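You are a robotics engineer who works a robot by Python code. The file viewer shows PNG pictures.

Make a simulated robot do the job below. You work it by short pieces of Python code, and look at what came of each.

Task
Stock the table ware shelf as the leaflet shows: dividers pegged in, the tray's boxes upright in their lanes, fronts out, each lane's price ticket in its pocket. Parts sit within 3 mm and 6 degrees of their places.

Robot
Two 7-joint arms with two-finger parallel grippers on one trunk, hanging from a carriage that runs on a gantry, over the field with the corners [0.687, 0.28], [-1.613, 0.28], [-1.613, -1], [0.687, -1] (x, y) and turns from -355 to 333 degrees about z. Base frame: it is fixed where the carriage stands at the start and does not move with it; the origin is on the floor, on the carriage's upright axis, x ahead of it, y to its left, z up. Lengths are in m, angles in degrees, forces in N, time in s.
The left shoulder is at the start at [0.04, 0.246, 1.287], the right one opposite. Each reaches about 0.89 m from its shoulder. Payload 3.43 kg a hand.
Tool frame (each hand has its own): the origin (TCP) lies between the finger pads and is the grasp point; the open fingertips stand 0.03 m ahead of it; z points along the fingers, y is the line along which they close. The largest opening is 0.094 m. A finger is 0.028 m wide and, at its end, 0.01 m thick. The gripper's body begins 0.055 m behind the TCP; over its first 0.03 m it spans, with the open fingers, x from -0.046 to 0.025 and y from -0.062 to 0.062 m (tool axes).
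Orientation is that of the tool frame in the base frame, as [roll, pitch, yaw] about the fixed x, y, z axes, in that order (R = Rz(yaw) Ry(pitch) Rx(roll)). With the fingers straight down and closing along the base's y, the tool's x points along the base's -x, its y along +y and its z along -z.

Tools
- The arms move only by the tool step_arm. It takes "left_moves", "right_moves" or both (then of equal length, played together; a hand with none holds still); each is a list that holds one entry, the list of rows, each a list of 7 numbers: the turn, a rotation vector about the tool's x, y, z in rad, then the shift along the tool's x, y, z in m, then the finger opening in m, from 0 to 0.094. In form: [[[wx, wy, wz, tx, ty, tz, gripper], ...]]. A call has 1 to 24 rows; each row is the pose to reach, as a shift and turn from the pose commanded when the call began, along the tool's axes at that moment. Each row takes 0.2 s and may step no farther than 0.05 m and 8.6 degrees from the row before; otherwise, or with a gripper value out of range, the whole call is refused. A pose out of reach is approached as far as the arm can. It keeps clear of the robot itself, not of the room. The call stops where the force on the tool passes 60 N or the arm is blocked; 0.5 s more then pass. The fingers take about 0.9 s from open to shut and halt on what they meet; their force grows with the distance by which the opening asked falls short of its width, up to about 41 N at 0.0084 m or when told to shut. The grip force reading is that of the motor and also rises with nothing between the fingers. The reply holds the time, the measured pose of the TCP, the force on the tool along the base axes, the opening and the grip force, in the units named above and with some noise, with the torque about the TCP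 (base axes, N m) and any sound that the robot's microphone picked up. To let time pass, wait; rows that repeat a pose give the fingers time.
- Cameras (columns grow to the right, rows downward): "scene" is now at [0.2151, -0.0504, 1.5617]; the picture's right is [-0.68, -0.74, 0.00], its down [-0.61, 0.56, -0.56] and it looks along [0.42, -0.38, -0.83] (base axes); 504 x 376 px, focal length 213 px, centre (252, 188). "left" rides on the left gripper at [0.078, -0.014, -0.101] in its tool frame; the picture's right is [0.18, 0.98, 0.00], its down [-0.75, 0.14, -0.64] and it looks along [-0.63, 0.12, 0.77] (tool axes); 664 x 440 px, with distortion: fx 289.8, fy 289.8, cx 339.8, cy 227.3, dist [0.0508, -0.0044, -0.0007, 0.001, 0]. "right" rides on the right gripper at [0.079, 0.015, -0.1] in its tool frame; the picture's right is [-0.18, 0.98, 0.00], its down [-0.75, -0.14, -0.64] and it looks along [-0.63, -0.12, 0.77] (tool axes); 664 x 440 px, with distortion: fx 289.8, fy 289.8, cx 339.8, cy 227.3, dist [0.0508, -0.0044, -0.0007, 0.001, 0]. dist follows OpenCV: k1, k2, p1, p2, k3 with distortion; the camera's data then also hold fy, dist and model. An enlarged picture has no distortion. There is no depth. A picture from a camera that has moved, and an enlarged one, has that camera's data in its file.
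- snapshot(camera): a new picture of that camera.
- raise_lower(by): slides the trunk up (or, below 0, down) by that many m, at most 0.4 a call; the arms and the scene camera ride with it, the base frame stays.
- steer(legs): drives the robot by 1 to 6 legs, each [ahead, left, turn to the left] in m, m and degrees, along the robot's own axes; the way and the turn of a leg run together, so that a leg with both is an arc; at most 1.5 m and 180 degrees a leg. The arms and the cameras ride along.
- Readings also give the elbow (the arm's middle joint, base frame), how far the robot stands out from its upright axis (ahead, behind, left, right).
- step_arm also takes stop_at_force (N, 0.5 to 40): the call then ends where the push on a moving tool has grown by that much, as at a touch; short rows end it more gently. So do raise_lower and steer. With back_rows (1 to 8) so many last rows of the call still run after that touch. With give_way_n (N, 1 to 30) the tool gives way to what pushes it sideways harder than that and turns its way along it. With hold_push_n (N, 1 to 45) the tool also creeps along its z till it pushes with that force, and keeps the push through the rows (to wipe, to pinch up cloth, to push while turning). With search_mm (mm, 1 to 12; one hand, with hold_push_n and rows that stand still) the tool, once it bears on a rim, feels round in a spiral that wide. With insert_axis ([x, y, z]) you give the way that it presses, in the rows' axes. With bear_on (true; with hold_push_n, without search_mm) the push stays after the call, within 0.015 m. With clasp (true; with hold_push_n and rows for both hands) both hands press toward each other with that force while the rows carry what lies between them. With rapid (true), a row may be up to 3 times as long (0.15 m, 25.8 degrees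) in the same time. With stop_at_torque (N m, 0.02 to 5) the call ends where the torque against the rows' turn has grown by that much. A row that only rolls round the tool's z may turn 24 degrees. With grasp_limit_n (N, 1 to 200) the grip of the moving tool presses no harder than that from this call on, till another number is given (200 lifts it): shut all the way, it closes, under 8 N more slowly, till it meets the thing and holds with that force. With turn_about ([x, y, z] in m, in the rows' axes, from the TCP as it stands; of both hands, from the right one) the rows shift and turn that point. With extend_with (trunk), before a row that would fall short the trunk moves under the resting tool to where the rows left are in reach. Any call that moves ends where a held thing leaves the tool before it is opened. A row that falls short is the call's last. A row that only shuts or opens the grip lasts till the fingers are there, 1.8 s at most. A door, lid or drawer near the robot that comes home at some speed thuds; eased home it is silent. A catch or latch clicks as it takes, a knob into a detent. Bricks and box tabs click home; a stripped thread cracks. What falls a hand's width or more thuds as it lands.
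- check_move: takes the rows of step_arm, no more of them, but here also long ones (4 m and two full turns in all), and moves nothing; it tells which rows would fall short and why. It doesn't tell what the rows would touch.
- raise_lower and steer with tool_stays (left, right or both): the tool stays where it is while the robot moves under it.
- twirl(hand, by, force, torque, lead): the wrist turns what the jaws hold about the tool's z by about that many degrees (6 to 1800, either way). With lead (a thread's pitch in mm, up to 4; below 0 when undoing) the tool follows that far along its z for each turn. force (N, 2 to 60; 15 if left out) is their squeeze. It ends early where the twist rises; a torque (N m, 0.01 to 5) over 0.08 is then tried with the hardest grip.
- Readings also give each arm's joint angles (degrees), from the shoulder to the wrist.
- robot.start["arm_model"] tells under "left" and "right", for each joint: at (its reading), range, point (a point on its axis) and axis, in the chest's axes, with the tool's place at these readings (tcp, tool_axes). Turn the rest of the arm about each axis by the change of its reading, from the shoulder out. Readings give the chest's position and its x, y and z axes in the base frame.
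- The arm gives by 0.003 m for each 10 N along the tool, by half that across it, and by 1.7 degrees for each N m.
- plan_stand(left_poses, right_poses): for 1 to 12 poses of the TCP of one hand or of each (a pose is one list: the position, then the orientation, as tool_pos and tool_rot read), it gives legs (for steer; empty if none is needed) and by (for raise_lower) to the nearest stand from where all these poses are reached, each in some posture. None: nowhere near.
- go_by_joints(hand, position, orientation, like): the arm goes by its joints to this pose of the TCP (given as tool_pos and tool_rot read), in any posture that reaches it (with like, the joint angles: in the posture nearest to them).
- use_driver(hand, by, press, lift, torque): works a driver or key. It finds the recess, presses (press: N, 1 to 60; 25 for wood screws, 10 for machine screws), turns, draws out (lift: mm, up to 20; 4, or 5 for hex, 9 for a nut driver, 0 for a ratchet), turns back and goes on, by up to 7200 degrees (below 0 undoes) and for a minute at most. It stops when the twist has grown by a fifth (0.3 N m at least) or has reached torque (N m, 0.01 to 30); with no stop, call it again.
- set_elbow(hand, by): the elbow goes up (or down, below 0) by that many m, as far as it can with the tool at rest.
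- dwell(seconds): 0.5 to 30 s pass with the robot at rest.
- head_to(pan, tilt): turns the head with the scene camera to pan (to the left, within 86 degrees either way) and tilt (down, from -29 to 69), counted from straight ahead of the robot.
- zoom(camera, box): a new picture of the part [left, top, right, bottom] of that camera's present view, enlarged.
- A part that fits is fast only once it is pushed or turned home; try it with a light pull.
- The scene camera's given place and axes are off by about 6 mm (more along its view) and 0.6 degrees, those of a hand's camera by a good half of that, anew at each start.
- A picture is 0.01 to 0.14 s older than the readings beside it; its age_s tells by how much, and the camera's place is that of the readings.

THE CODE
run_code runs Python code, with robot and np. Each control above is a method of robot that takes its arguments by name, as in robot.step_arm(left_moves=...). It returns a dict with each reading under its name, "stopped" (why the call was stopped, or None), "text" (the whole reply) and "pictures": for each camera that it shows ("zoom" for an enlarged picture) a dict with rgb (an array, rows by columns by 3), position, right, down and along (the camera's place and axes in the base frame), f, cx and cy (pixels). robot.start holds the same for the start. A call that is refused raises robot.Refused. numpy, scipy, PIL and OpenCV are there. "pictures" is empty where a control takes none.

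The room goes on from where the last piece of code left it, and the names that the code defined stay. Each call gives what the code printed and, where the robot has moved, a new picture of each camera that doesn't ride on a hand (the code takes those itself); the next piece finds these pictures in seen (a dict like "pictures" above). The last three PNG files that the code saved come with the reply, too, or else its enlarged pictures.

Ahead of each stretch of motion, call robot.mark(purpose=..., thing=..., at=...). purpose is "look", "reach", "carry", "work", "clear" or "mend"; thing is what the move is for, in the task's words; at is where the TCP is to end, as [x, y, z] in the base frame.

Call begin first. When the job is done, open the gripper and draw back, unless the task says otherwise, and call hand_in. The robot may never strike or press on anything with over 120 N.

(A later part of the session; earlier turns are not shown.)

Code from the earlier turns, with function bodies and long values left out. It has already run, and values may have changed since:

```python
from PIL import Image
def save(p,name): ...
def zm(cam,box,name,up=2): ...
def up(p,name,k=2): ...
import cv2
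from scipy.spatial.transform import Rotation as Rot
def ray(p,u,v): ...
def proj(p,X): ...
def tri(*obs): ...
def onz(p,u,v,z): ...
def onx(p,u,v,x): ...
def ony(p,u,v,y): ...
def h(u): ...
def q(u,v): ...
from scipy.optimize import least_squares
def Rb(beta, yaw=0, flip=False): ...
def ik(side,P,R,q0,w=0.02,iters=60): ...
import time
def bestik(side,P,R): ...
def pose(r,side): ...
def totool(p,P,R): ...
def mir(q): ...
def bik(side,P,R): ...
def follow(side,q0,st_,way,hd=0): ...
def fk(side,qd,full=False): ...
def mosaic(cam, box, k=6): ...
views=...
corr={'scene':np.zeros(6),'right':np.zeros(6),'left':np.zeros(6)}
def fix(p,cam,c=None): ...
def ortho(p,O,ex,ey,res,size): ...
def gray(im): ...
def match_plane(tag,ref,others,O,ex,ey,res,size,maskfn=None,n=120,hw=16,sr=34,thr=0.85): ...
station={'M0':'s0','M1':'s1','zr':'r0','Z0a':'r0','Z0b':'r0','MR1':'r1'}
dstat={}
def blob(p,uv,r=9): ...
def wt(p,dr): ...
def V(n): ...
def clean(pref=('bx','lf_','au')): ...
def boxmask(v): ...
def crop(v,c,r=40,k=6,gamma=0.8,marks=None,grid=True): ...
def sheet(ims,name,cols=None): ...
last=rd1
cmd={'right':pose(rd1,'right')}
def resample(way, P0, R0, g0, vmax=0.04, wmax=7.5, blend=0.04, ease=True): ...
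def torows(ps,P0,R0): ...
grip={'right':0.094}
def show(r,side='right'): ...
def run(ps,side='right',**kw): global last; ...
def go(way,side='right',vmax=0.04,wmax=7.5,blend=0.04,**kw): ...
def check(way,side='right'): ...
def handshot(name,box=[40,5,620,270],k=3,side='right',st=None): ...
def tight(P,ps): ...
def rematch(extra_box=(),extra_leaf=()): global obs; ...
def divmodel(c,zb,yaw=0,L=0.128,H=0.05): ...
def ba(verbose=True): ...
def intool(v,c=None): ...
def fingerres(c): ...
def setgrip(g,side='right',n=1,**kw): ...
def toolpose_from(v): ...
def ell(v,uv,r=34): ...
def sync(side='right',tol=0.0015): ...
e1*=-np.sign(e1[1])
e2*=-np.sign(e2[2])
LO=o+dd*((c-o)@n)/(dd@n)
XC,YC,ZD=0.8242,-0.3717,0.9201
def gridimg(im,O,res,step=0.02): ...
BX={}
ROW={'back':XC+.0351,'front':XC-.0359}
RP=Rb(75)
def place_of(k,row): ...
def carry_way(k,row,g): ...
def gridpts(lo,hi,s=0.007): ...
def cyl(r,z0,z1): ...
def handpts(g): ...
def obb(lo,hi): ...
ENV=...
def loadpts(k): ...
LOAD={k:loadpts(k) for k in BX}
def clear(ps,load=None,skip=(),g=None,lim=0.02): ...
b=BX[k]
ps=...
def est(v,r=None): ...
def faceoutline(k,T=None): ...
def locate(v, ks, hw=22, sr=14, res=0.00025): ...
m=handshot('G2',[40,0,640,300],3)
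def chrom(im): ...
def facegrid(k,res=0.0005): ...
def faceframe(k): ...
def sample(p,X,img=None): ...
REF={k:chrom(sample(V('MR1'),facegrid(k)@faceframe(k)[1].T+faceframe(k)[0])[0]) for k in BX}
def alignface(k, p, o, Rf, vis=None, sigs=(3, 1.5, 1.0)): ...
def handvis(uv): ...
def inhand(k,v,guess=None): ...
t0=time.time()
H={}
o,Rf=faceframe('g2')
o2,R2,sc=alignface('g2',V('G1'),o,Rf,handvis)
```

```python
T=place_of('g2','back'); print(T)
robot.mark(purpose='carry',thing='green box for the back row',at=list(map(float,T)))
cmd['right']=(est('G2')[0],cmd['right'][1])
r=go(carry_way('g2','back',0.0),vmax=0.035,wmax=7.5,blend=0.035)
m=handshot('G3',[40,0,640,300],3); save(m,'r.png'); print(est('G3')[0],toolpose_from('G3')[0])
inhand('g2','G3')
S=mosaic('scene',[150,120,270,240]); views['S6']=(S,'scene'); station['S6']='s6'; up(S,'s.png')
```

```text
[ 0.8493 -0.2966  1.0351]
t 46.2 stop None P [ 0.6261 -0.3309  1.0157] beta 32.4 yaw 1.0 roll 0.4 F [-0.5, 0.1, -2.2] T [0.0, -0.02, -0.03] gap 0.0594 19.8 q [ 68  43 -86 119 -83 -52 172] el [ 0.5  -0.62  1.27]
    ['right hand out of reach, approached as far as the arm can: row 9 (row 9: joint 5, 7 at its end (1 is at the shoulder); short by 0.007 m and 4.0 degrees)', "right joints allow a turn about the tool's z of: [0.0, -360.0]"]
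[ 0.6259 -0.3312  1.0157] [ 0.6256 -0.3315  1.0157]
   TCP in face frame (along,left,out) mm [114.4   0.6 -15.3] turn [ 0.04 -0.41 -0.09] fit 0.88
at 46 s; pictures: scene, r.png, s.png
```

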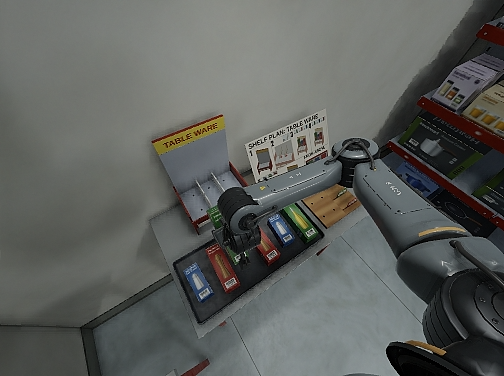

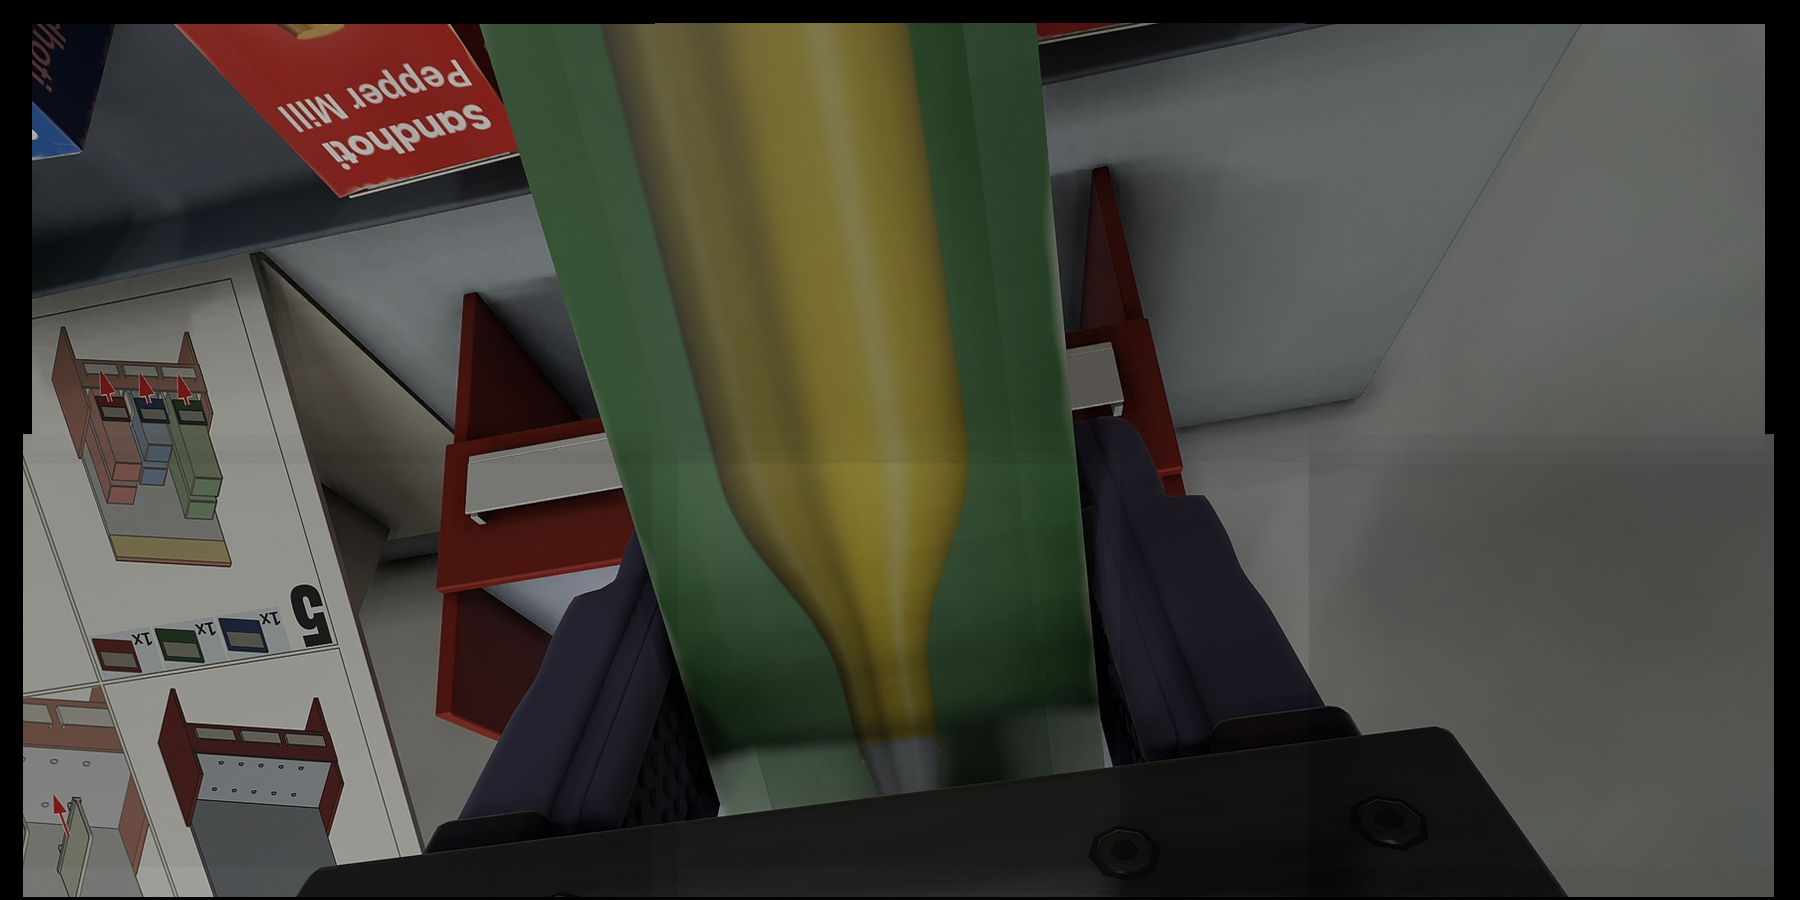

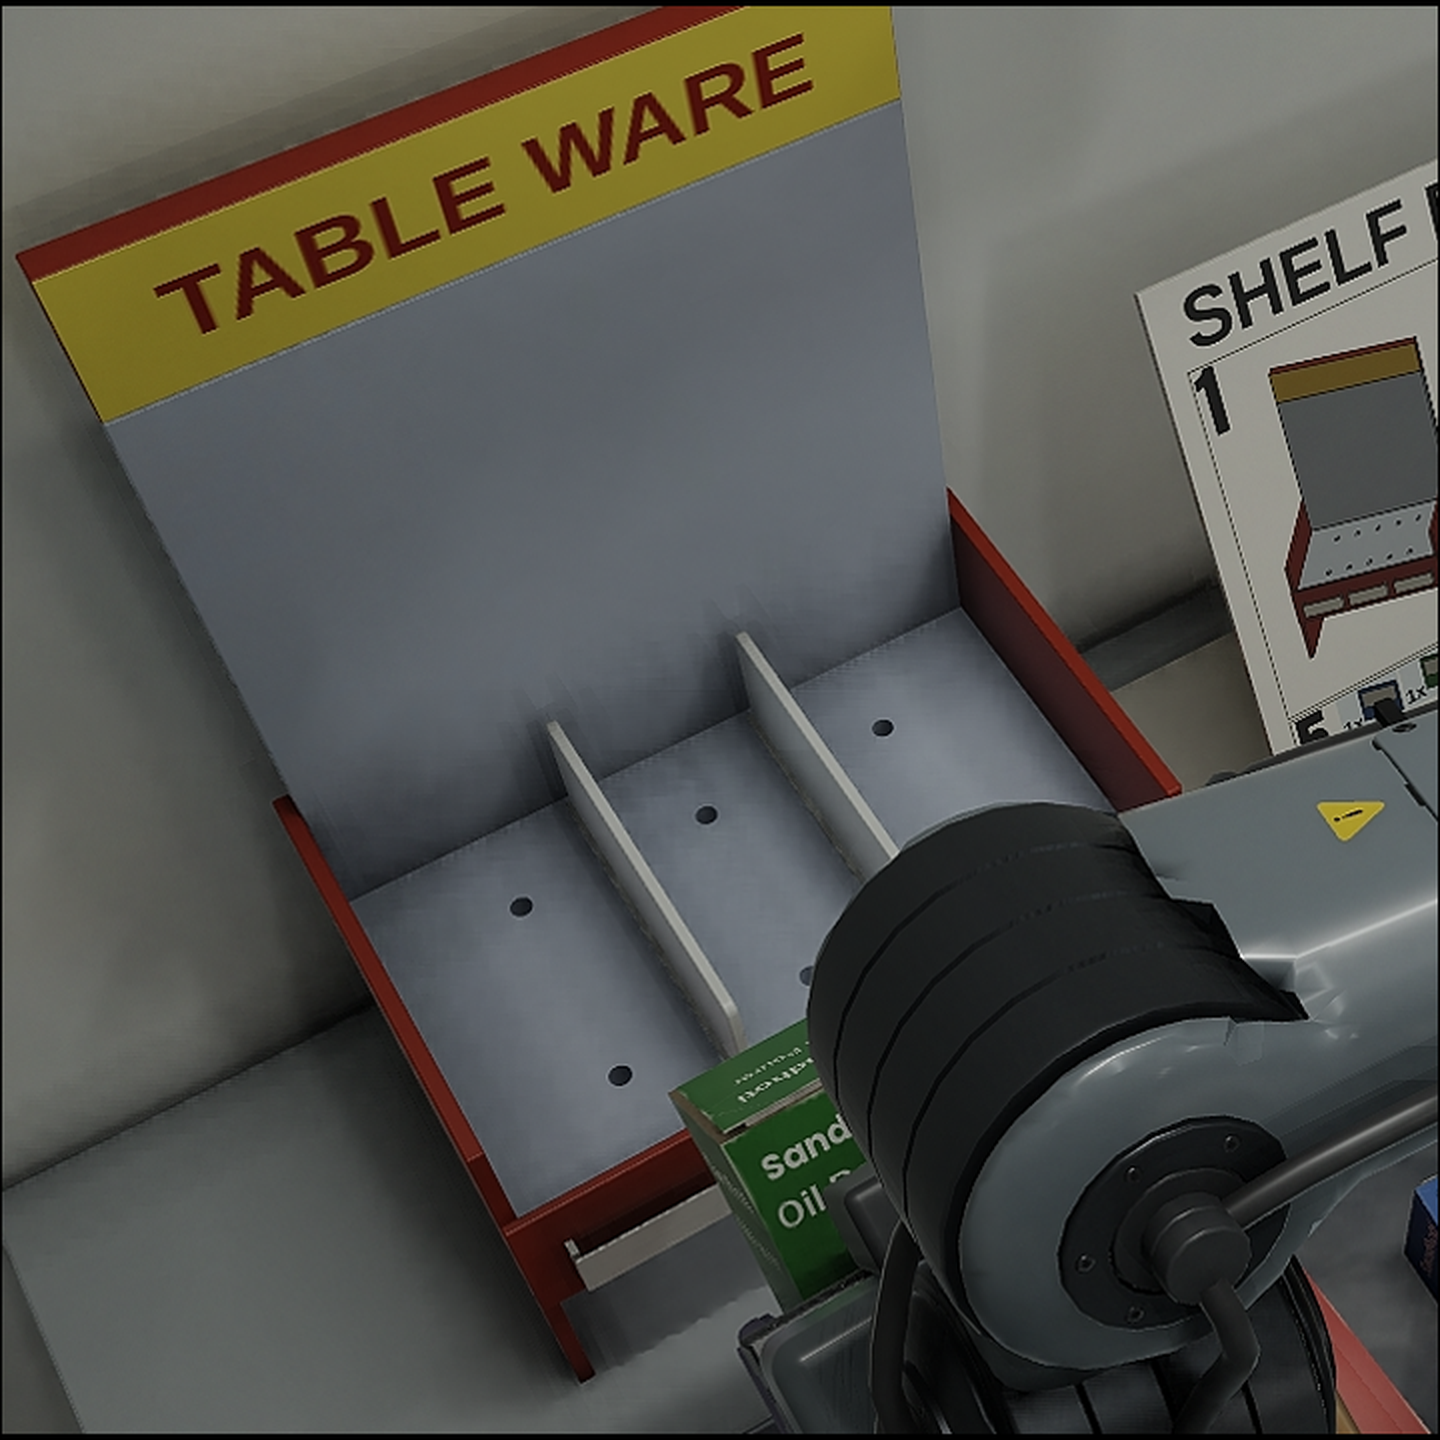

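```python
def chk(ps,side='right'):
    r=robot.check_move(**{side+'_moves':[torows(ps[:24],*cmd[side])]}); print('   ',len(ps),r['text']); return 'every row is in reach' in r['text']
def sim(ps,q0=None):
    ch=np.array(last['chest position']); Rc=np.array(last['chest axes']).T; qd=np.array(last['right_joint angles'] if q0 is None else q0); out=[]
    for P,R,g in ps:
        qd,err,mg,el=ik('right',Rc.T@(P-ch),Rc.T@R,qd,iters=12); out.append((qd.round().astype(int).tolist(),round(err,4),round(mg)))
    return out
cmd['right']=est('G3')
for way in ([([0.70,-0.31,1.05],Rb(42),0),([0.765,T[1],1.062],Rb(66),0),([0.80,T[1],1.06],RP,0),(T+[-0.004,0,0.024],RP,0)],
            [([0.70,-0.31,1.05],Rb(60),0),([0.75,T[1],1.062],Rb(75),0),(T+[-0.004,0,0.024],RP,0)]):
    ps=resample(way,*cmd['right'],0,vmax=0.035,blend=0.03); chk(ps); clear(ps,LOAD['g2'],skip=('g2',),g=.059)
    for s in sim(ps): print('      ',s)
```

```text
9 every row is in reach
   clear 9 {('load', 'deck'): (0.0174, 4), ('load', 'lip'): (0.0091, 4), ('load', 'wallL'): (0.0135, 6), ('load', 'div1'): (0.0071, 4), ('hand', 'back'): (0.0166, 8), ('load', 'back'): (0.0112, 8)}
       ([70, 42, -88, 118, -81, -52, 171], np.float64(0.0), 1)
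       ([72, 41, -88, 114, -78, -54, 167], np.float64(0.0), 5)
       ([71, 40, -85, 111, -75, -59, 162], np.float64(0.0), 9)
       ([67, 41, -83, 110, -61, -67, 148], np.float64(0.0), 23)
       ([71, 43, -94, 109, -35, -71, 130], np.float64(0.0), 35)
       ([81, 40, -113, 107, -11, -73, 122], np.float64(0.0), 34)
       ([88, 33, -129, 101, 8, -73, 118], np.float64(0.0), 18)
       ([85, 32, -127, 94, 13, -69, 113], np.float64(0.0), 20)
       ([81, 33, -122, 90, 15, -66, 107], np.float64(0.0), 25)
    10 every row is in reach
   clear 10 {('load', 'lip'): (0.0133, 5), ('load', 'wallL'): (0.0135, 6), ('load', 'div1'): (0.0074, 5), ('hand', 'back'): (0.0166, 9), ('load', 'back'): (0.0112, 9)}
       ([69, 42, -88, 119, -81, -55, 172], np.float64(0.0), 0)
       ([67, 42, -87, 118, -78, -63, 169], np.float64(0.0), 3)
       ([62, 43, -83, 117, -68, -72, 156], np.float64(0.0), 16)
       ([69, 45, -95, 117, -41, -77, 138], np.float64(0.0), 27)
       ([83, 41, -116, 115, -21, -78, 134], np.float64(0.0), 29)
       ([92, 33, -131, 111, -8, -80, 135], np.float64(0.0), 16)
       ([94, 29, -137, 106, 0, -79, 133], np.float64(0.0), 10)
       ([92, 30, -135, 100, 5, -74, 127], np.float64(0.0), 12)
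       ([88, 31, -130, 93, 8, -69, 119], np.float64(0.0), 17)
       ([84, 32, -125, 90, 12, -66, 113], np.float64(0.0), 22)
at 46 s; pictures: scene
```

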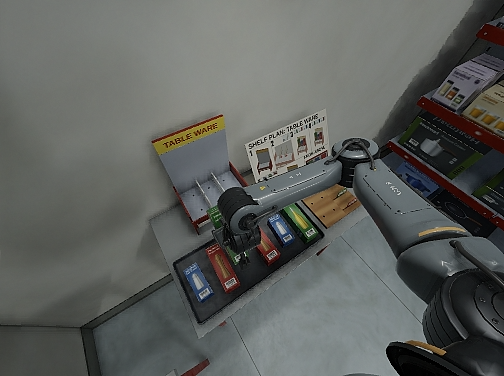

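```python
way=[([0.70,-0.301,1.06],Rb(43),0),([0.76,T[1],1.072],Rb(66),0),([0.80,T[1],1.066],RP,0),(T+[-0.004,0,0.02],RP,0)]
ps=resample(way,*cmd['right'],0,vmax=0.03,wmax=7,blend=0.03); clear(ps,LOAD['g2'],skip=('g2',),g=.059)
if chk(ps):
    r=run(ps)
    m=handshot('G4',[40,0,640,300],3); save(m,'r.png'); print(est('G4')[0],toolpose_from('G4')[0])
    inhand('g2','G4')
    S=mosaic('scene',[150,120,270,240]); views['S6']=(S,'scene'); station['S6']='s6'; up(S,'s.png')
```

```text
clear 11 {('load', 'wallL'): (0.0135, 8), ('load', 'div1'): (0.0106, 6), ('hand', 'back'): (0.0166, 10), ('load', 'deck'): (0.02, 10), ('load', 'back'): (0.0112, 10)}
    11 every row is in reach
t 48.8 stop None P [ 0.8455 -0.2951  1.0556] beta 75.0 yaw 0.1 roll -0.1 F [0.2, 1.0, -2.9] T [-0.01, -0.01, 0.0] gap 0.0594 20.2 q [  92   26 -135   90   -4  -67  136] el [ 0.55 -0.53  1.36]
    ["right joints allow a turn about the tool's z of: [180.0, -340.0]"]
[ 0.8454 -0.2949  1.0552] [ 0.8454 -0.2947  1.0548]
   TCP in face frame (along,left,out) mm [114.9   0.1 -16.5] turn [ 1.23 -0.77  0.01] fit 0.91
at 49 s; pictures: scene, r.png, s.png
```

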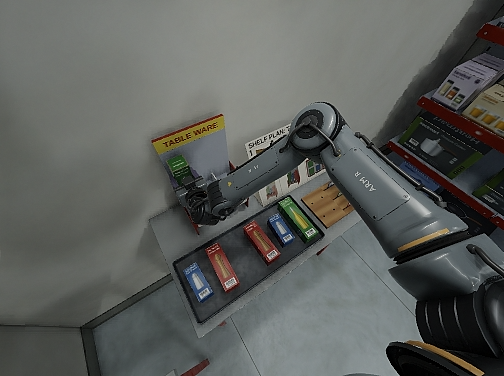

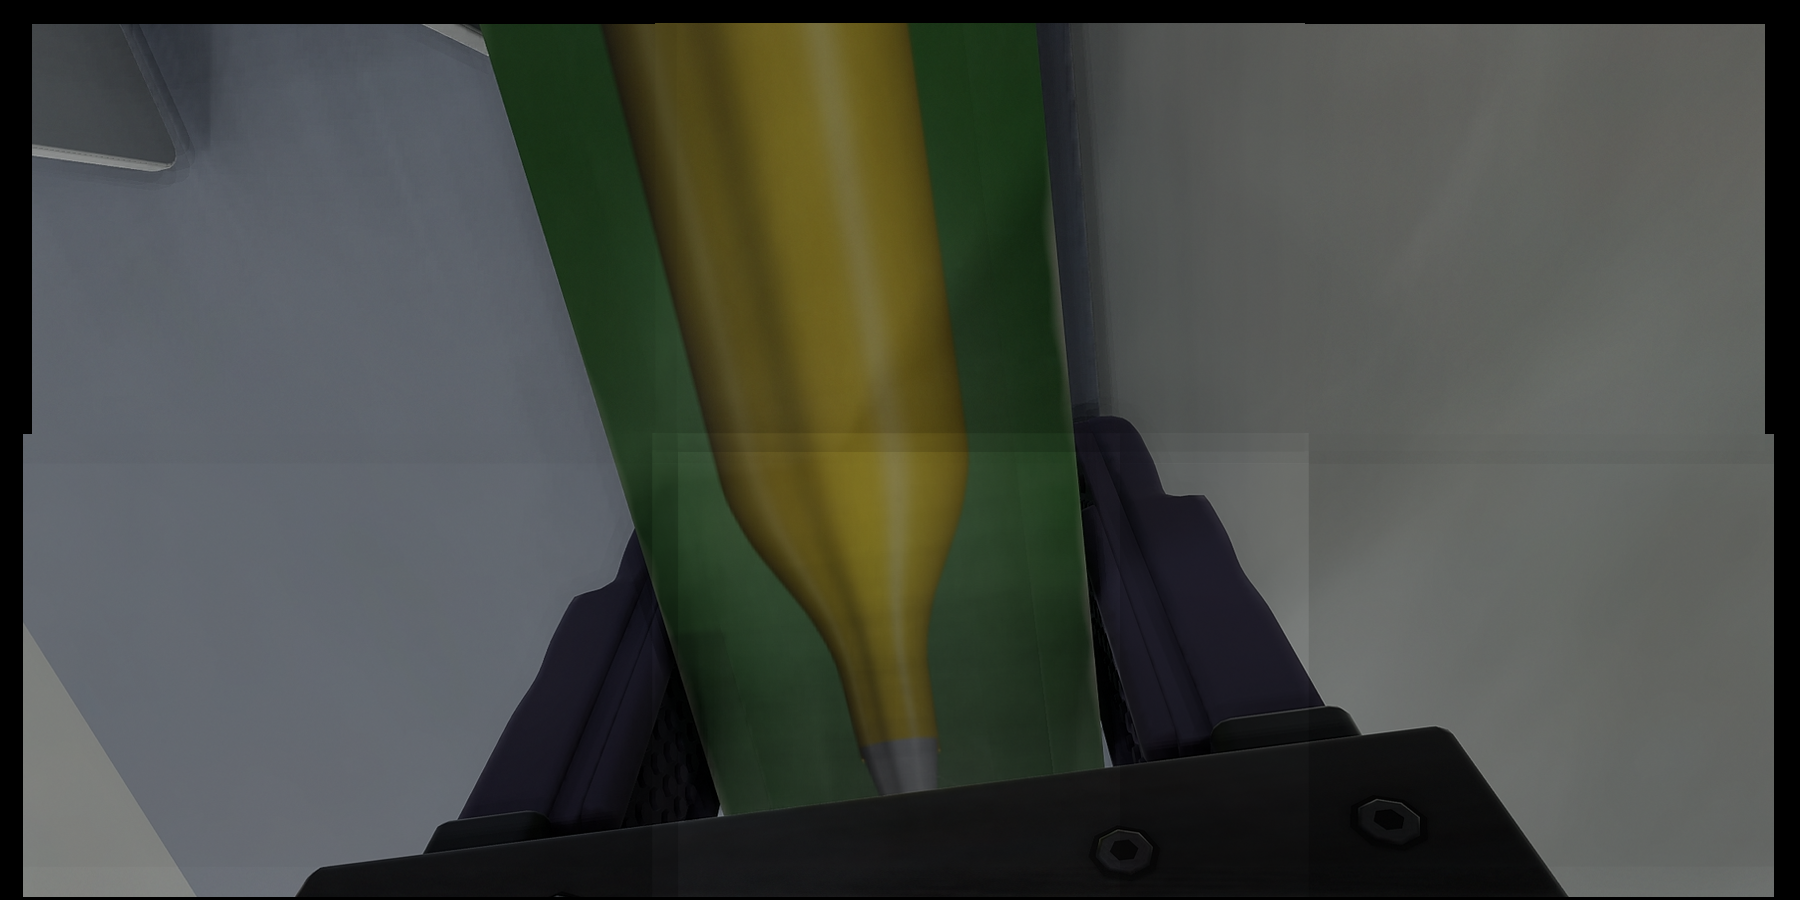

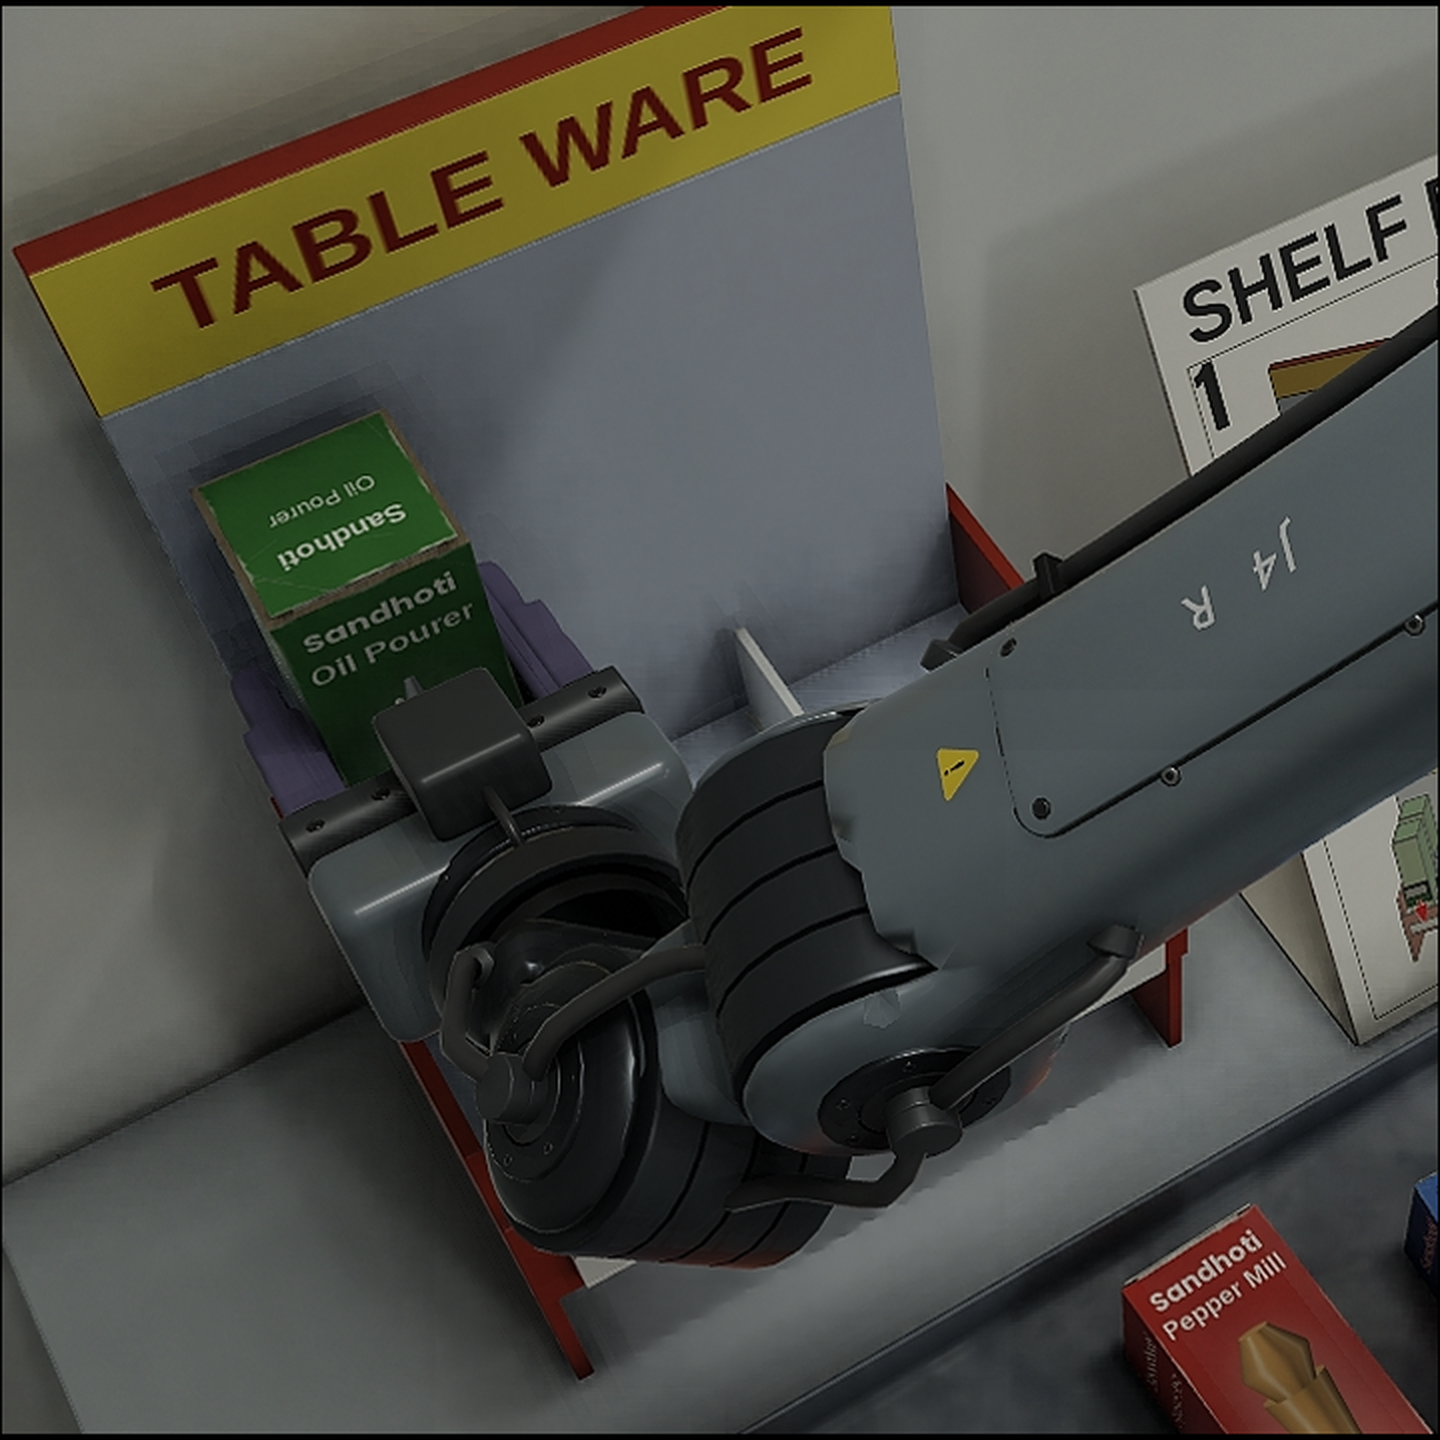

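```python
HO=np.array([0.8945,-0.245,1.30])
print(onx(V('M1'),80,327,0.8945),onx(V('M1'),479,167,0.8945),onx(V('M1'),472,94,0.8945),onx(V('M0'),73,278,0.8945),onx(V('M0'),421,129,0.8945))
def sceneshot(name,box=[145,105,300,250]):
    S=mosaic('scene',box); views[name]=(S,'scene'); station[name]=name; dstat[name]=np.zeros(6)
    X=[];U=[]
    for Oo,a1,a2,res,size in ((np.array([0.8945,-0.235,1.27]),np.array([0,-1.,0]),np.array([0,0,-1.]),0.0005,(560,260)),(LO-e1*0.02-e2*0.02,e1,e2,0.0006,(420,560)),
                              (np.array([0.751,-0.225,0.96]),np.array([0,-1.,0]),np.array([0,0,-1.]),0.0005,(600,380))):
        try: ob=match_plane('t','M1',[name],Oo,a1,a2,res,size,None,n=40,hw=14,sr=8,thr=0.93)
        except Exception as e_: continue
        nrm=np.cross(a1,a2)
        for o in ob.values():
            oo,dd=ray(V('M1'),*o['M1']); X.append(oo+dd*((Oo-oo)@nrm)/(dd@nrm)); U.append(o[name])
    X=np.array(X);U=np.array(U)
    f=lambda d:np.r_[((proj(fix(S,'scene',corr['scene']+d),X)-U)/0.3).ravel(),d/0.002]
    s=least_squares(f,np.zeros(6),loss='soft_l1',x_scale=1e-3); dstat[name]=s.x
    print('   scene',name,len(X),(s.x*1000).round(1),'res px',np.median(abs(f(s.x)[:-6]*.3)).round(2)); return S
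def topoutline(k,row,lift=0,dxy=(0,0)):
    b=BX[k]; c=np.array([ROW[row]+dxy[0],b['y']+dxy[1],ZD+b['L']+lift])
    return c+np.array([(1,1,0),(1,-1,0),(-1,-1,0),(-1,1,0),(1,1,0)])*[b['d']/2,b['w']/2,0]
sceneshot('S7')
Pn=est('G4')[0]; dd=Pn-T; print(dd)
a=crop('S7',topoutline('g2','back',dd[2],dd[:2])[:4].mean(0),85,8,marks=[topoutline('g2','back',dd[2],dd[:2])])
Image.fromarray(a).save('a.png')
edges=[np.array([(0.8945,y,z) for z in(0.976,1.2)]) for y in(-0.2547,-0.4887)]+divmodel((XC,YC-.034),ZD,L=.13)
sheet([crop('G4',(600,450),(590,440),1,marks=edges)],'b.png')
```

```text
[ 0.8945 -0.2565  1.1516] [ 0.8945 -0.4886  1.1501] [ 0.8945 -0.4895  1.1991] [ 0.8945 -0.2567  1.1505] [ 0.8945 -0.4887  1.1502]
   scene S7 73 [ 0.3  0.2  0.2 -0.3  0.3  0.1] res px 0.02
[-0.0039  0.0017  0.0201]
at 49 s; pictures: a.png, b.png
```

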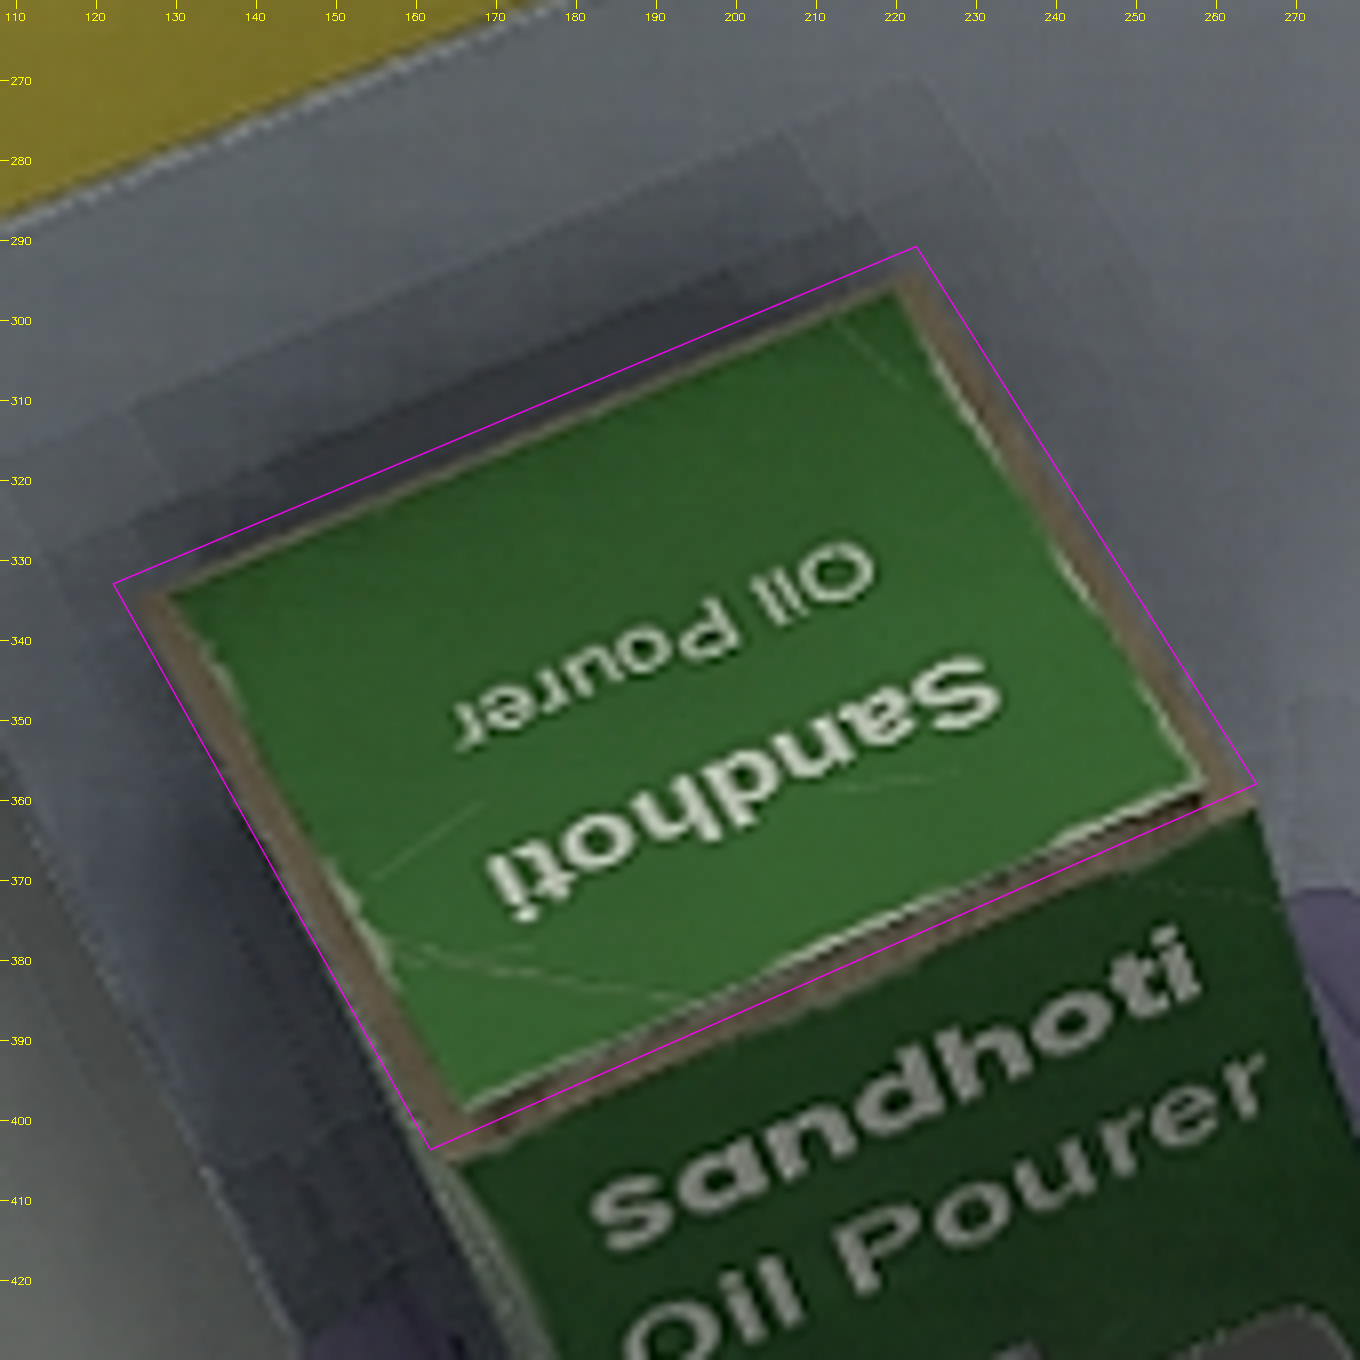

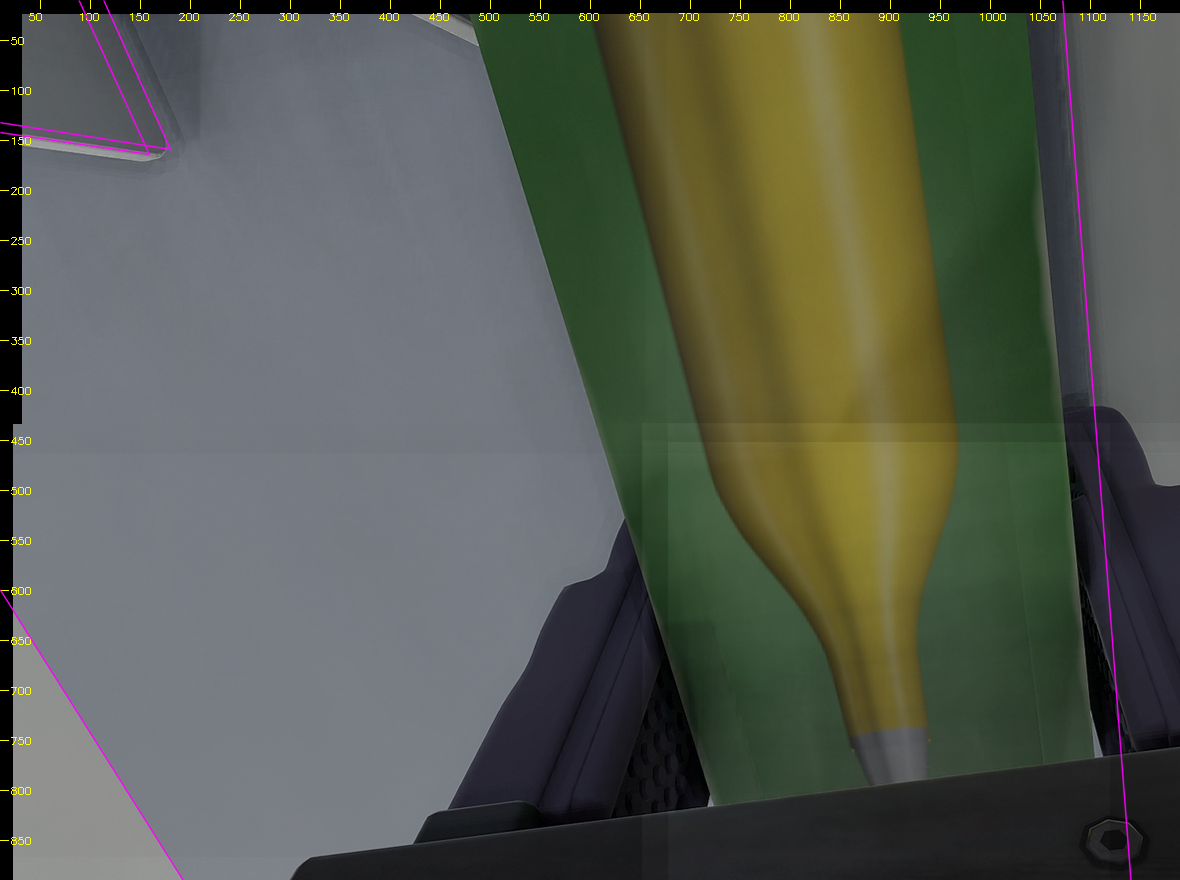

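```python
cmd['right']=(Pn,cmd['right'][1])
r=go([(T+[0,0.0002,0.010],RP,0),(T+[0,0.0002,-0.004],RP,0)],vmax=0.005,blend=0.003,stop_at_force=4)
m=handshot('G5',[40,0,640,300],3); print(est('G5')[0],toolpose_from('G5')[0])
sceneshot('S8')
a=crop('S8',topoutline('g2','back')[:4].mean(0),85,8,marks=[topoutline('g2','back')])
Image.fromarray(a).save('a.png')
```

```text
t 50.5 stop stopped in row 6 (right hand): the force on the tool changed by as much as was asked; the commanded pose now lies on the row's line, as far along as the tool got P [ 0.851  -0.2961  1.0363] beta 75.0 yaw 0.0 roll -0.1 F [-0.6, 0.1, 0.7] T [0.05, -0.02, -0.02] gap 0.0594 19.9 q [  90   24 -136   86   -1  -66  135] el [ 0.56 -0.53  1.35]
    ["right joints allow a turn about the tool's z of: [180.0, -340.0]", "stopped in row 6 (right hand): the force on the tool changed by as much as was asked; the commanded pose now lies on the row's line, as far along as the tool got"]
[ 0.8504 -0.2965  1.0365] [ 0.8499 -0.2969  1.0366]
   scene S8 69 [ 0.3  0.2  0.1 -0.1  0.   0.1] res px 0.03
at 51 s; pictures: scene, a.png
```

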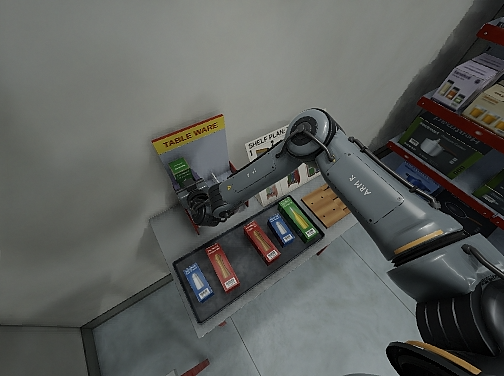

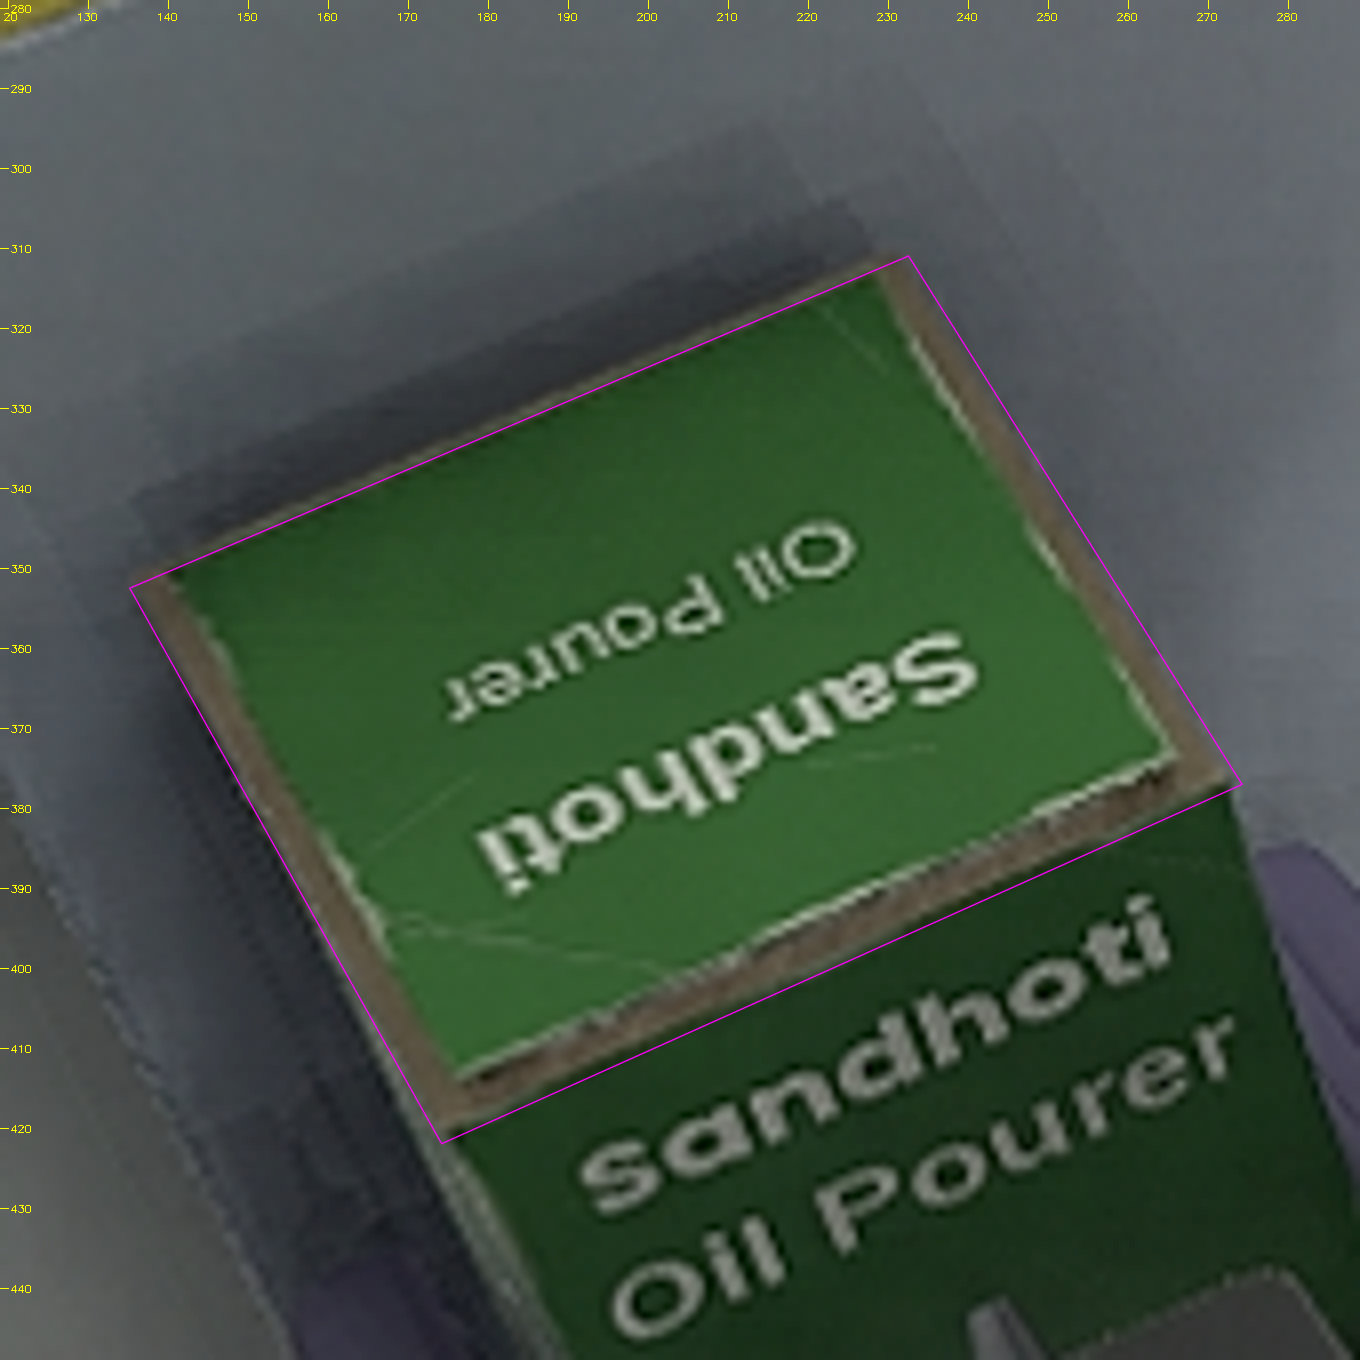

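```python
def placed(k,row):
    b=BX[k]; ENV[k]=(np.array([ROW[row],b['y'],ZD+b['L']/2]),np.eye(3),np.array([b['d']/2,b['w']/2,b['L']/2]))
placed('g2','back')
def away(knext,gopen,back=0.075,xm=0.715,bm=42,zm=1.04):
    P,R=cmd['right']; b=BX[knext]; G=b['G']; go_=b['w']+0.016; x1=P[0]-back
    ym=P[1]+0.5*(G[1]-P[1])
    way=[(np.array([x1,P[1],P[2]+0.012]),RP,gopen),([min(xm,x1-0.015),ym,zm],Rb(bm),go_),([0.655,G[1],0.975],Rb(2,b['psi']),go_),(G+[0.016,0,0.07],b['RG'],go_)]
    return [(P,R,gopen)]*2+resample(way,P,R,gopen,vmax=0.035,wmax=7.5,blend=0.035)
cmd['right']=(est('G5')[0],RP)
ps=away('r1',0.068); clear(ps); chk(ps)
for s in sim(ps): print('      ',s)
```

```text
clear 18 {('hand', 'back'): (0.0115, 1), ('hand', 'g2'): (0.0059, 3)}
    18 every row is in reach
       ([87, 27, -132, 86, 6, -66, 125], np.float64(0.0), 15)
       ([84, 29, -128, 86, 11, -65, 117], np.float64(0.0), 19)
       ([82, 31, -127, 89, 17, -67, 110], np.float64(0.0), 20)
       ([83, 32, -130, 96, 25, -72, 104], np.float64(0.0), 17)
       ([83, 34, -130, 102, 30, -75, 99], np.float64(0.0), 17)
       ([74, 43, -114, 107, 20, -72, 94], np.float64(0.0), 33)
       ([59, 49, -90, 111, 0, -70, 95], np.float64(0.0), 33)
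       ([43, 49, -63, 113, -26, -70, 102], np.float64(0.0), 31)
       ([30, 42, -39, 113, -55, -70, 111], np.float64(0.0), 29)
       ([27, 34, -25, 110, -82, -70, 122], np.float64(0.0), 2)
       ([39, 43, -41, 108, -84, -57, 138], np.float64(0.0169), 0)
       ([49, 48, -54, 106, -84, -45, 142], np.float64(0.0043), 0)
       ([55, 50, -63, 104, -84, -35, 143], np.float64(0.0), 0)
       ([61, 51, -71, 101, -83, -26, 142], np.float64(0.0), 1)
       ([65, 51, -78, 97, -82, -18, 141], np.float64(0.0), 2)
       ([68, 49, -85, 92, -81, -11, 139], np.float64(0.0), 3)
       ([69, 46, -92, 86, -80, -4, 138], np.float64(0.0), 4)
       ([71, 44, -97, 83, -79, 0, 137], np.float64(0.0), 5)
at 51 s; pictures: scene
```

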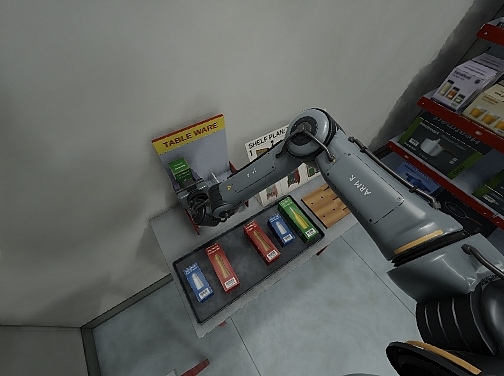

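```python
def release(thing,gopen,back=0.07):
    P,R=cmd['right']; E=np.array([P[0]-back,P[1],P[2]+0.010])
    robot.mark(purpose='clear',thing=thing,at=list(map(float,E)))
    return run([(P,R,gopen)]+resample([(E,R,gopen)],P,R,gopen,vmax=0.03,blend=0.02))
def reach_way(knext,xm=0.725,bm=42,zm=1.035):
    P,R=cmd['right']; b=BX[knext]; G=b['G']; go_=b['w']+0.016
    way=[([min(xm,P[0]-0.005),P[1]+0.5*(G[1]-P[1]),max(zm,P[2]-0.01)],Rb(bm),go_),([0.66,G[1],0.975],Rb(4,b['psi']),go_),(G+[0.016,0,0.066],b['RG'],go_)]
    return resample(way,P,R,grip['right'],vmax=0.035,wmax=7.5,blend=0.035)
r=release('green box in the back row',0.068)
ps=reach_way('r1'); o=clear(ps)
if chk(ps) and all(v[0]>0.008 for v in o.values()):
    robot.mark(purpose='reach',thing='red box for the back row',at=list(map(float,BX['r1']['G'])))
    r=run(ps)
    m=handshot('H1',[40,0,640,300],3); print(est('H1')[0],toolpose_from('H1')[0],ps[-1][0])
def seen_shift(k,v):
    o,Rf=faceframe(k); c=[BX[k]['h'],0,0]; o2,R2,sc=alignface(k,V(v),o,Rf,handvis,sigs=(4,1.5)); d=o2+R2@c-o-Rf@c
    print('   face seen minus model mm',(d*1000).round(1),Rot.from_matrix(Rf.T@R2).as_rotvec(degrees=True).round(2),round(sc,2)); return d
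d=seen_shift('r1','H1')
sceneshot('S9')
sheet([crop('S9',topoutline('g2','back')[:4].mean(0)+[0,-.0,-.07],(150,220),3,marks=[topoutline('g2','back')]),crop('H1',(900,450),(450,440),1,marks=[faceoutline('r1')])],'a.png')
```

```text
t 52.4 stop None P [ 0.78   -0.2969  1.0465] beta 75.0 yaw -0.1 roll -0.1 F [-0.3, 0.0, 0.4] T [-0.02, -0.02, -0.02] gap 0.0684 0.0 q [  93   27 -138  101    2  -77  133] el [ 0.55 -0.55  1.36]
    ["right joints allow a turn about the tool's z of: [180.0, -360.0]"]
   clear 13 {('hand', 'r1'): (0.0171, 12)}
    13 every row is in reach
t 55.4 stop None P [ 0.6199 -0.4393  0.9084] beta -15.1 yaw 2.1 roll -0.3 F [-0.3, 0.9, -0.4] T [0.01, 0.0, -0.01] gap 0.0704 0.0 q [  76   43 -106   84  -74    4  139] el [ 0.51 -0.62  1.3 ]
    ["right joints allow a turn about the tool's z of: [30.0, -320.0]"]
[ 0.6192 -0.4399  0.9083] [ 0.6185 -0.4404  0.9083] [ 0.6196 -0.4404  0.9074]
   face seen minus model mm [  0.6  -0.3 -11.4] [  1.31 -10.31   0.88] 0.73
   scene S9 98 [0.2 0.2 0.4 0.3 0.2 0. ] res px 0.05
at 55 s; pictures: scene, a.png
```

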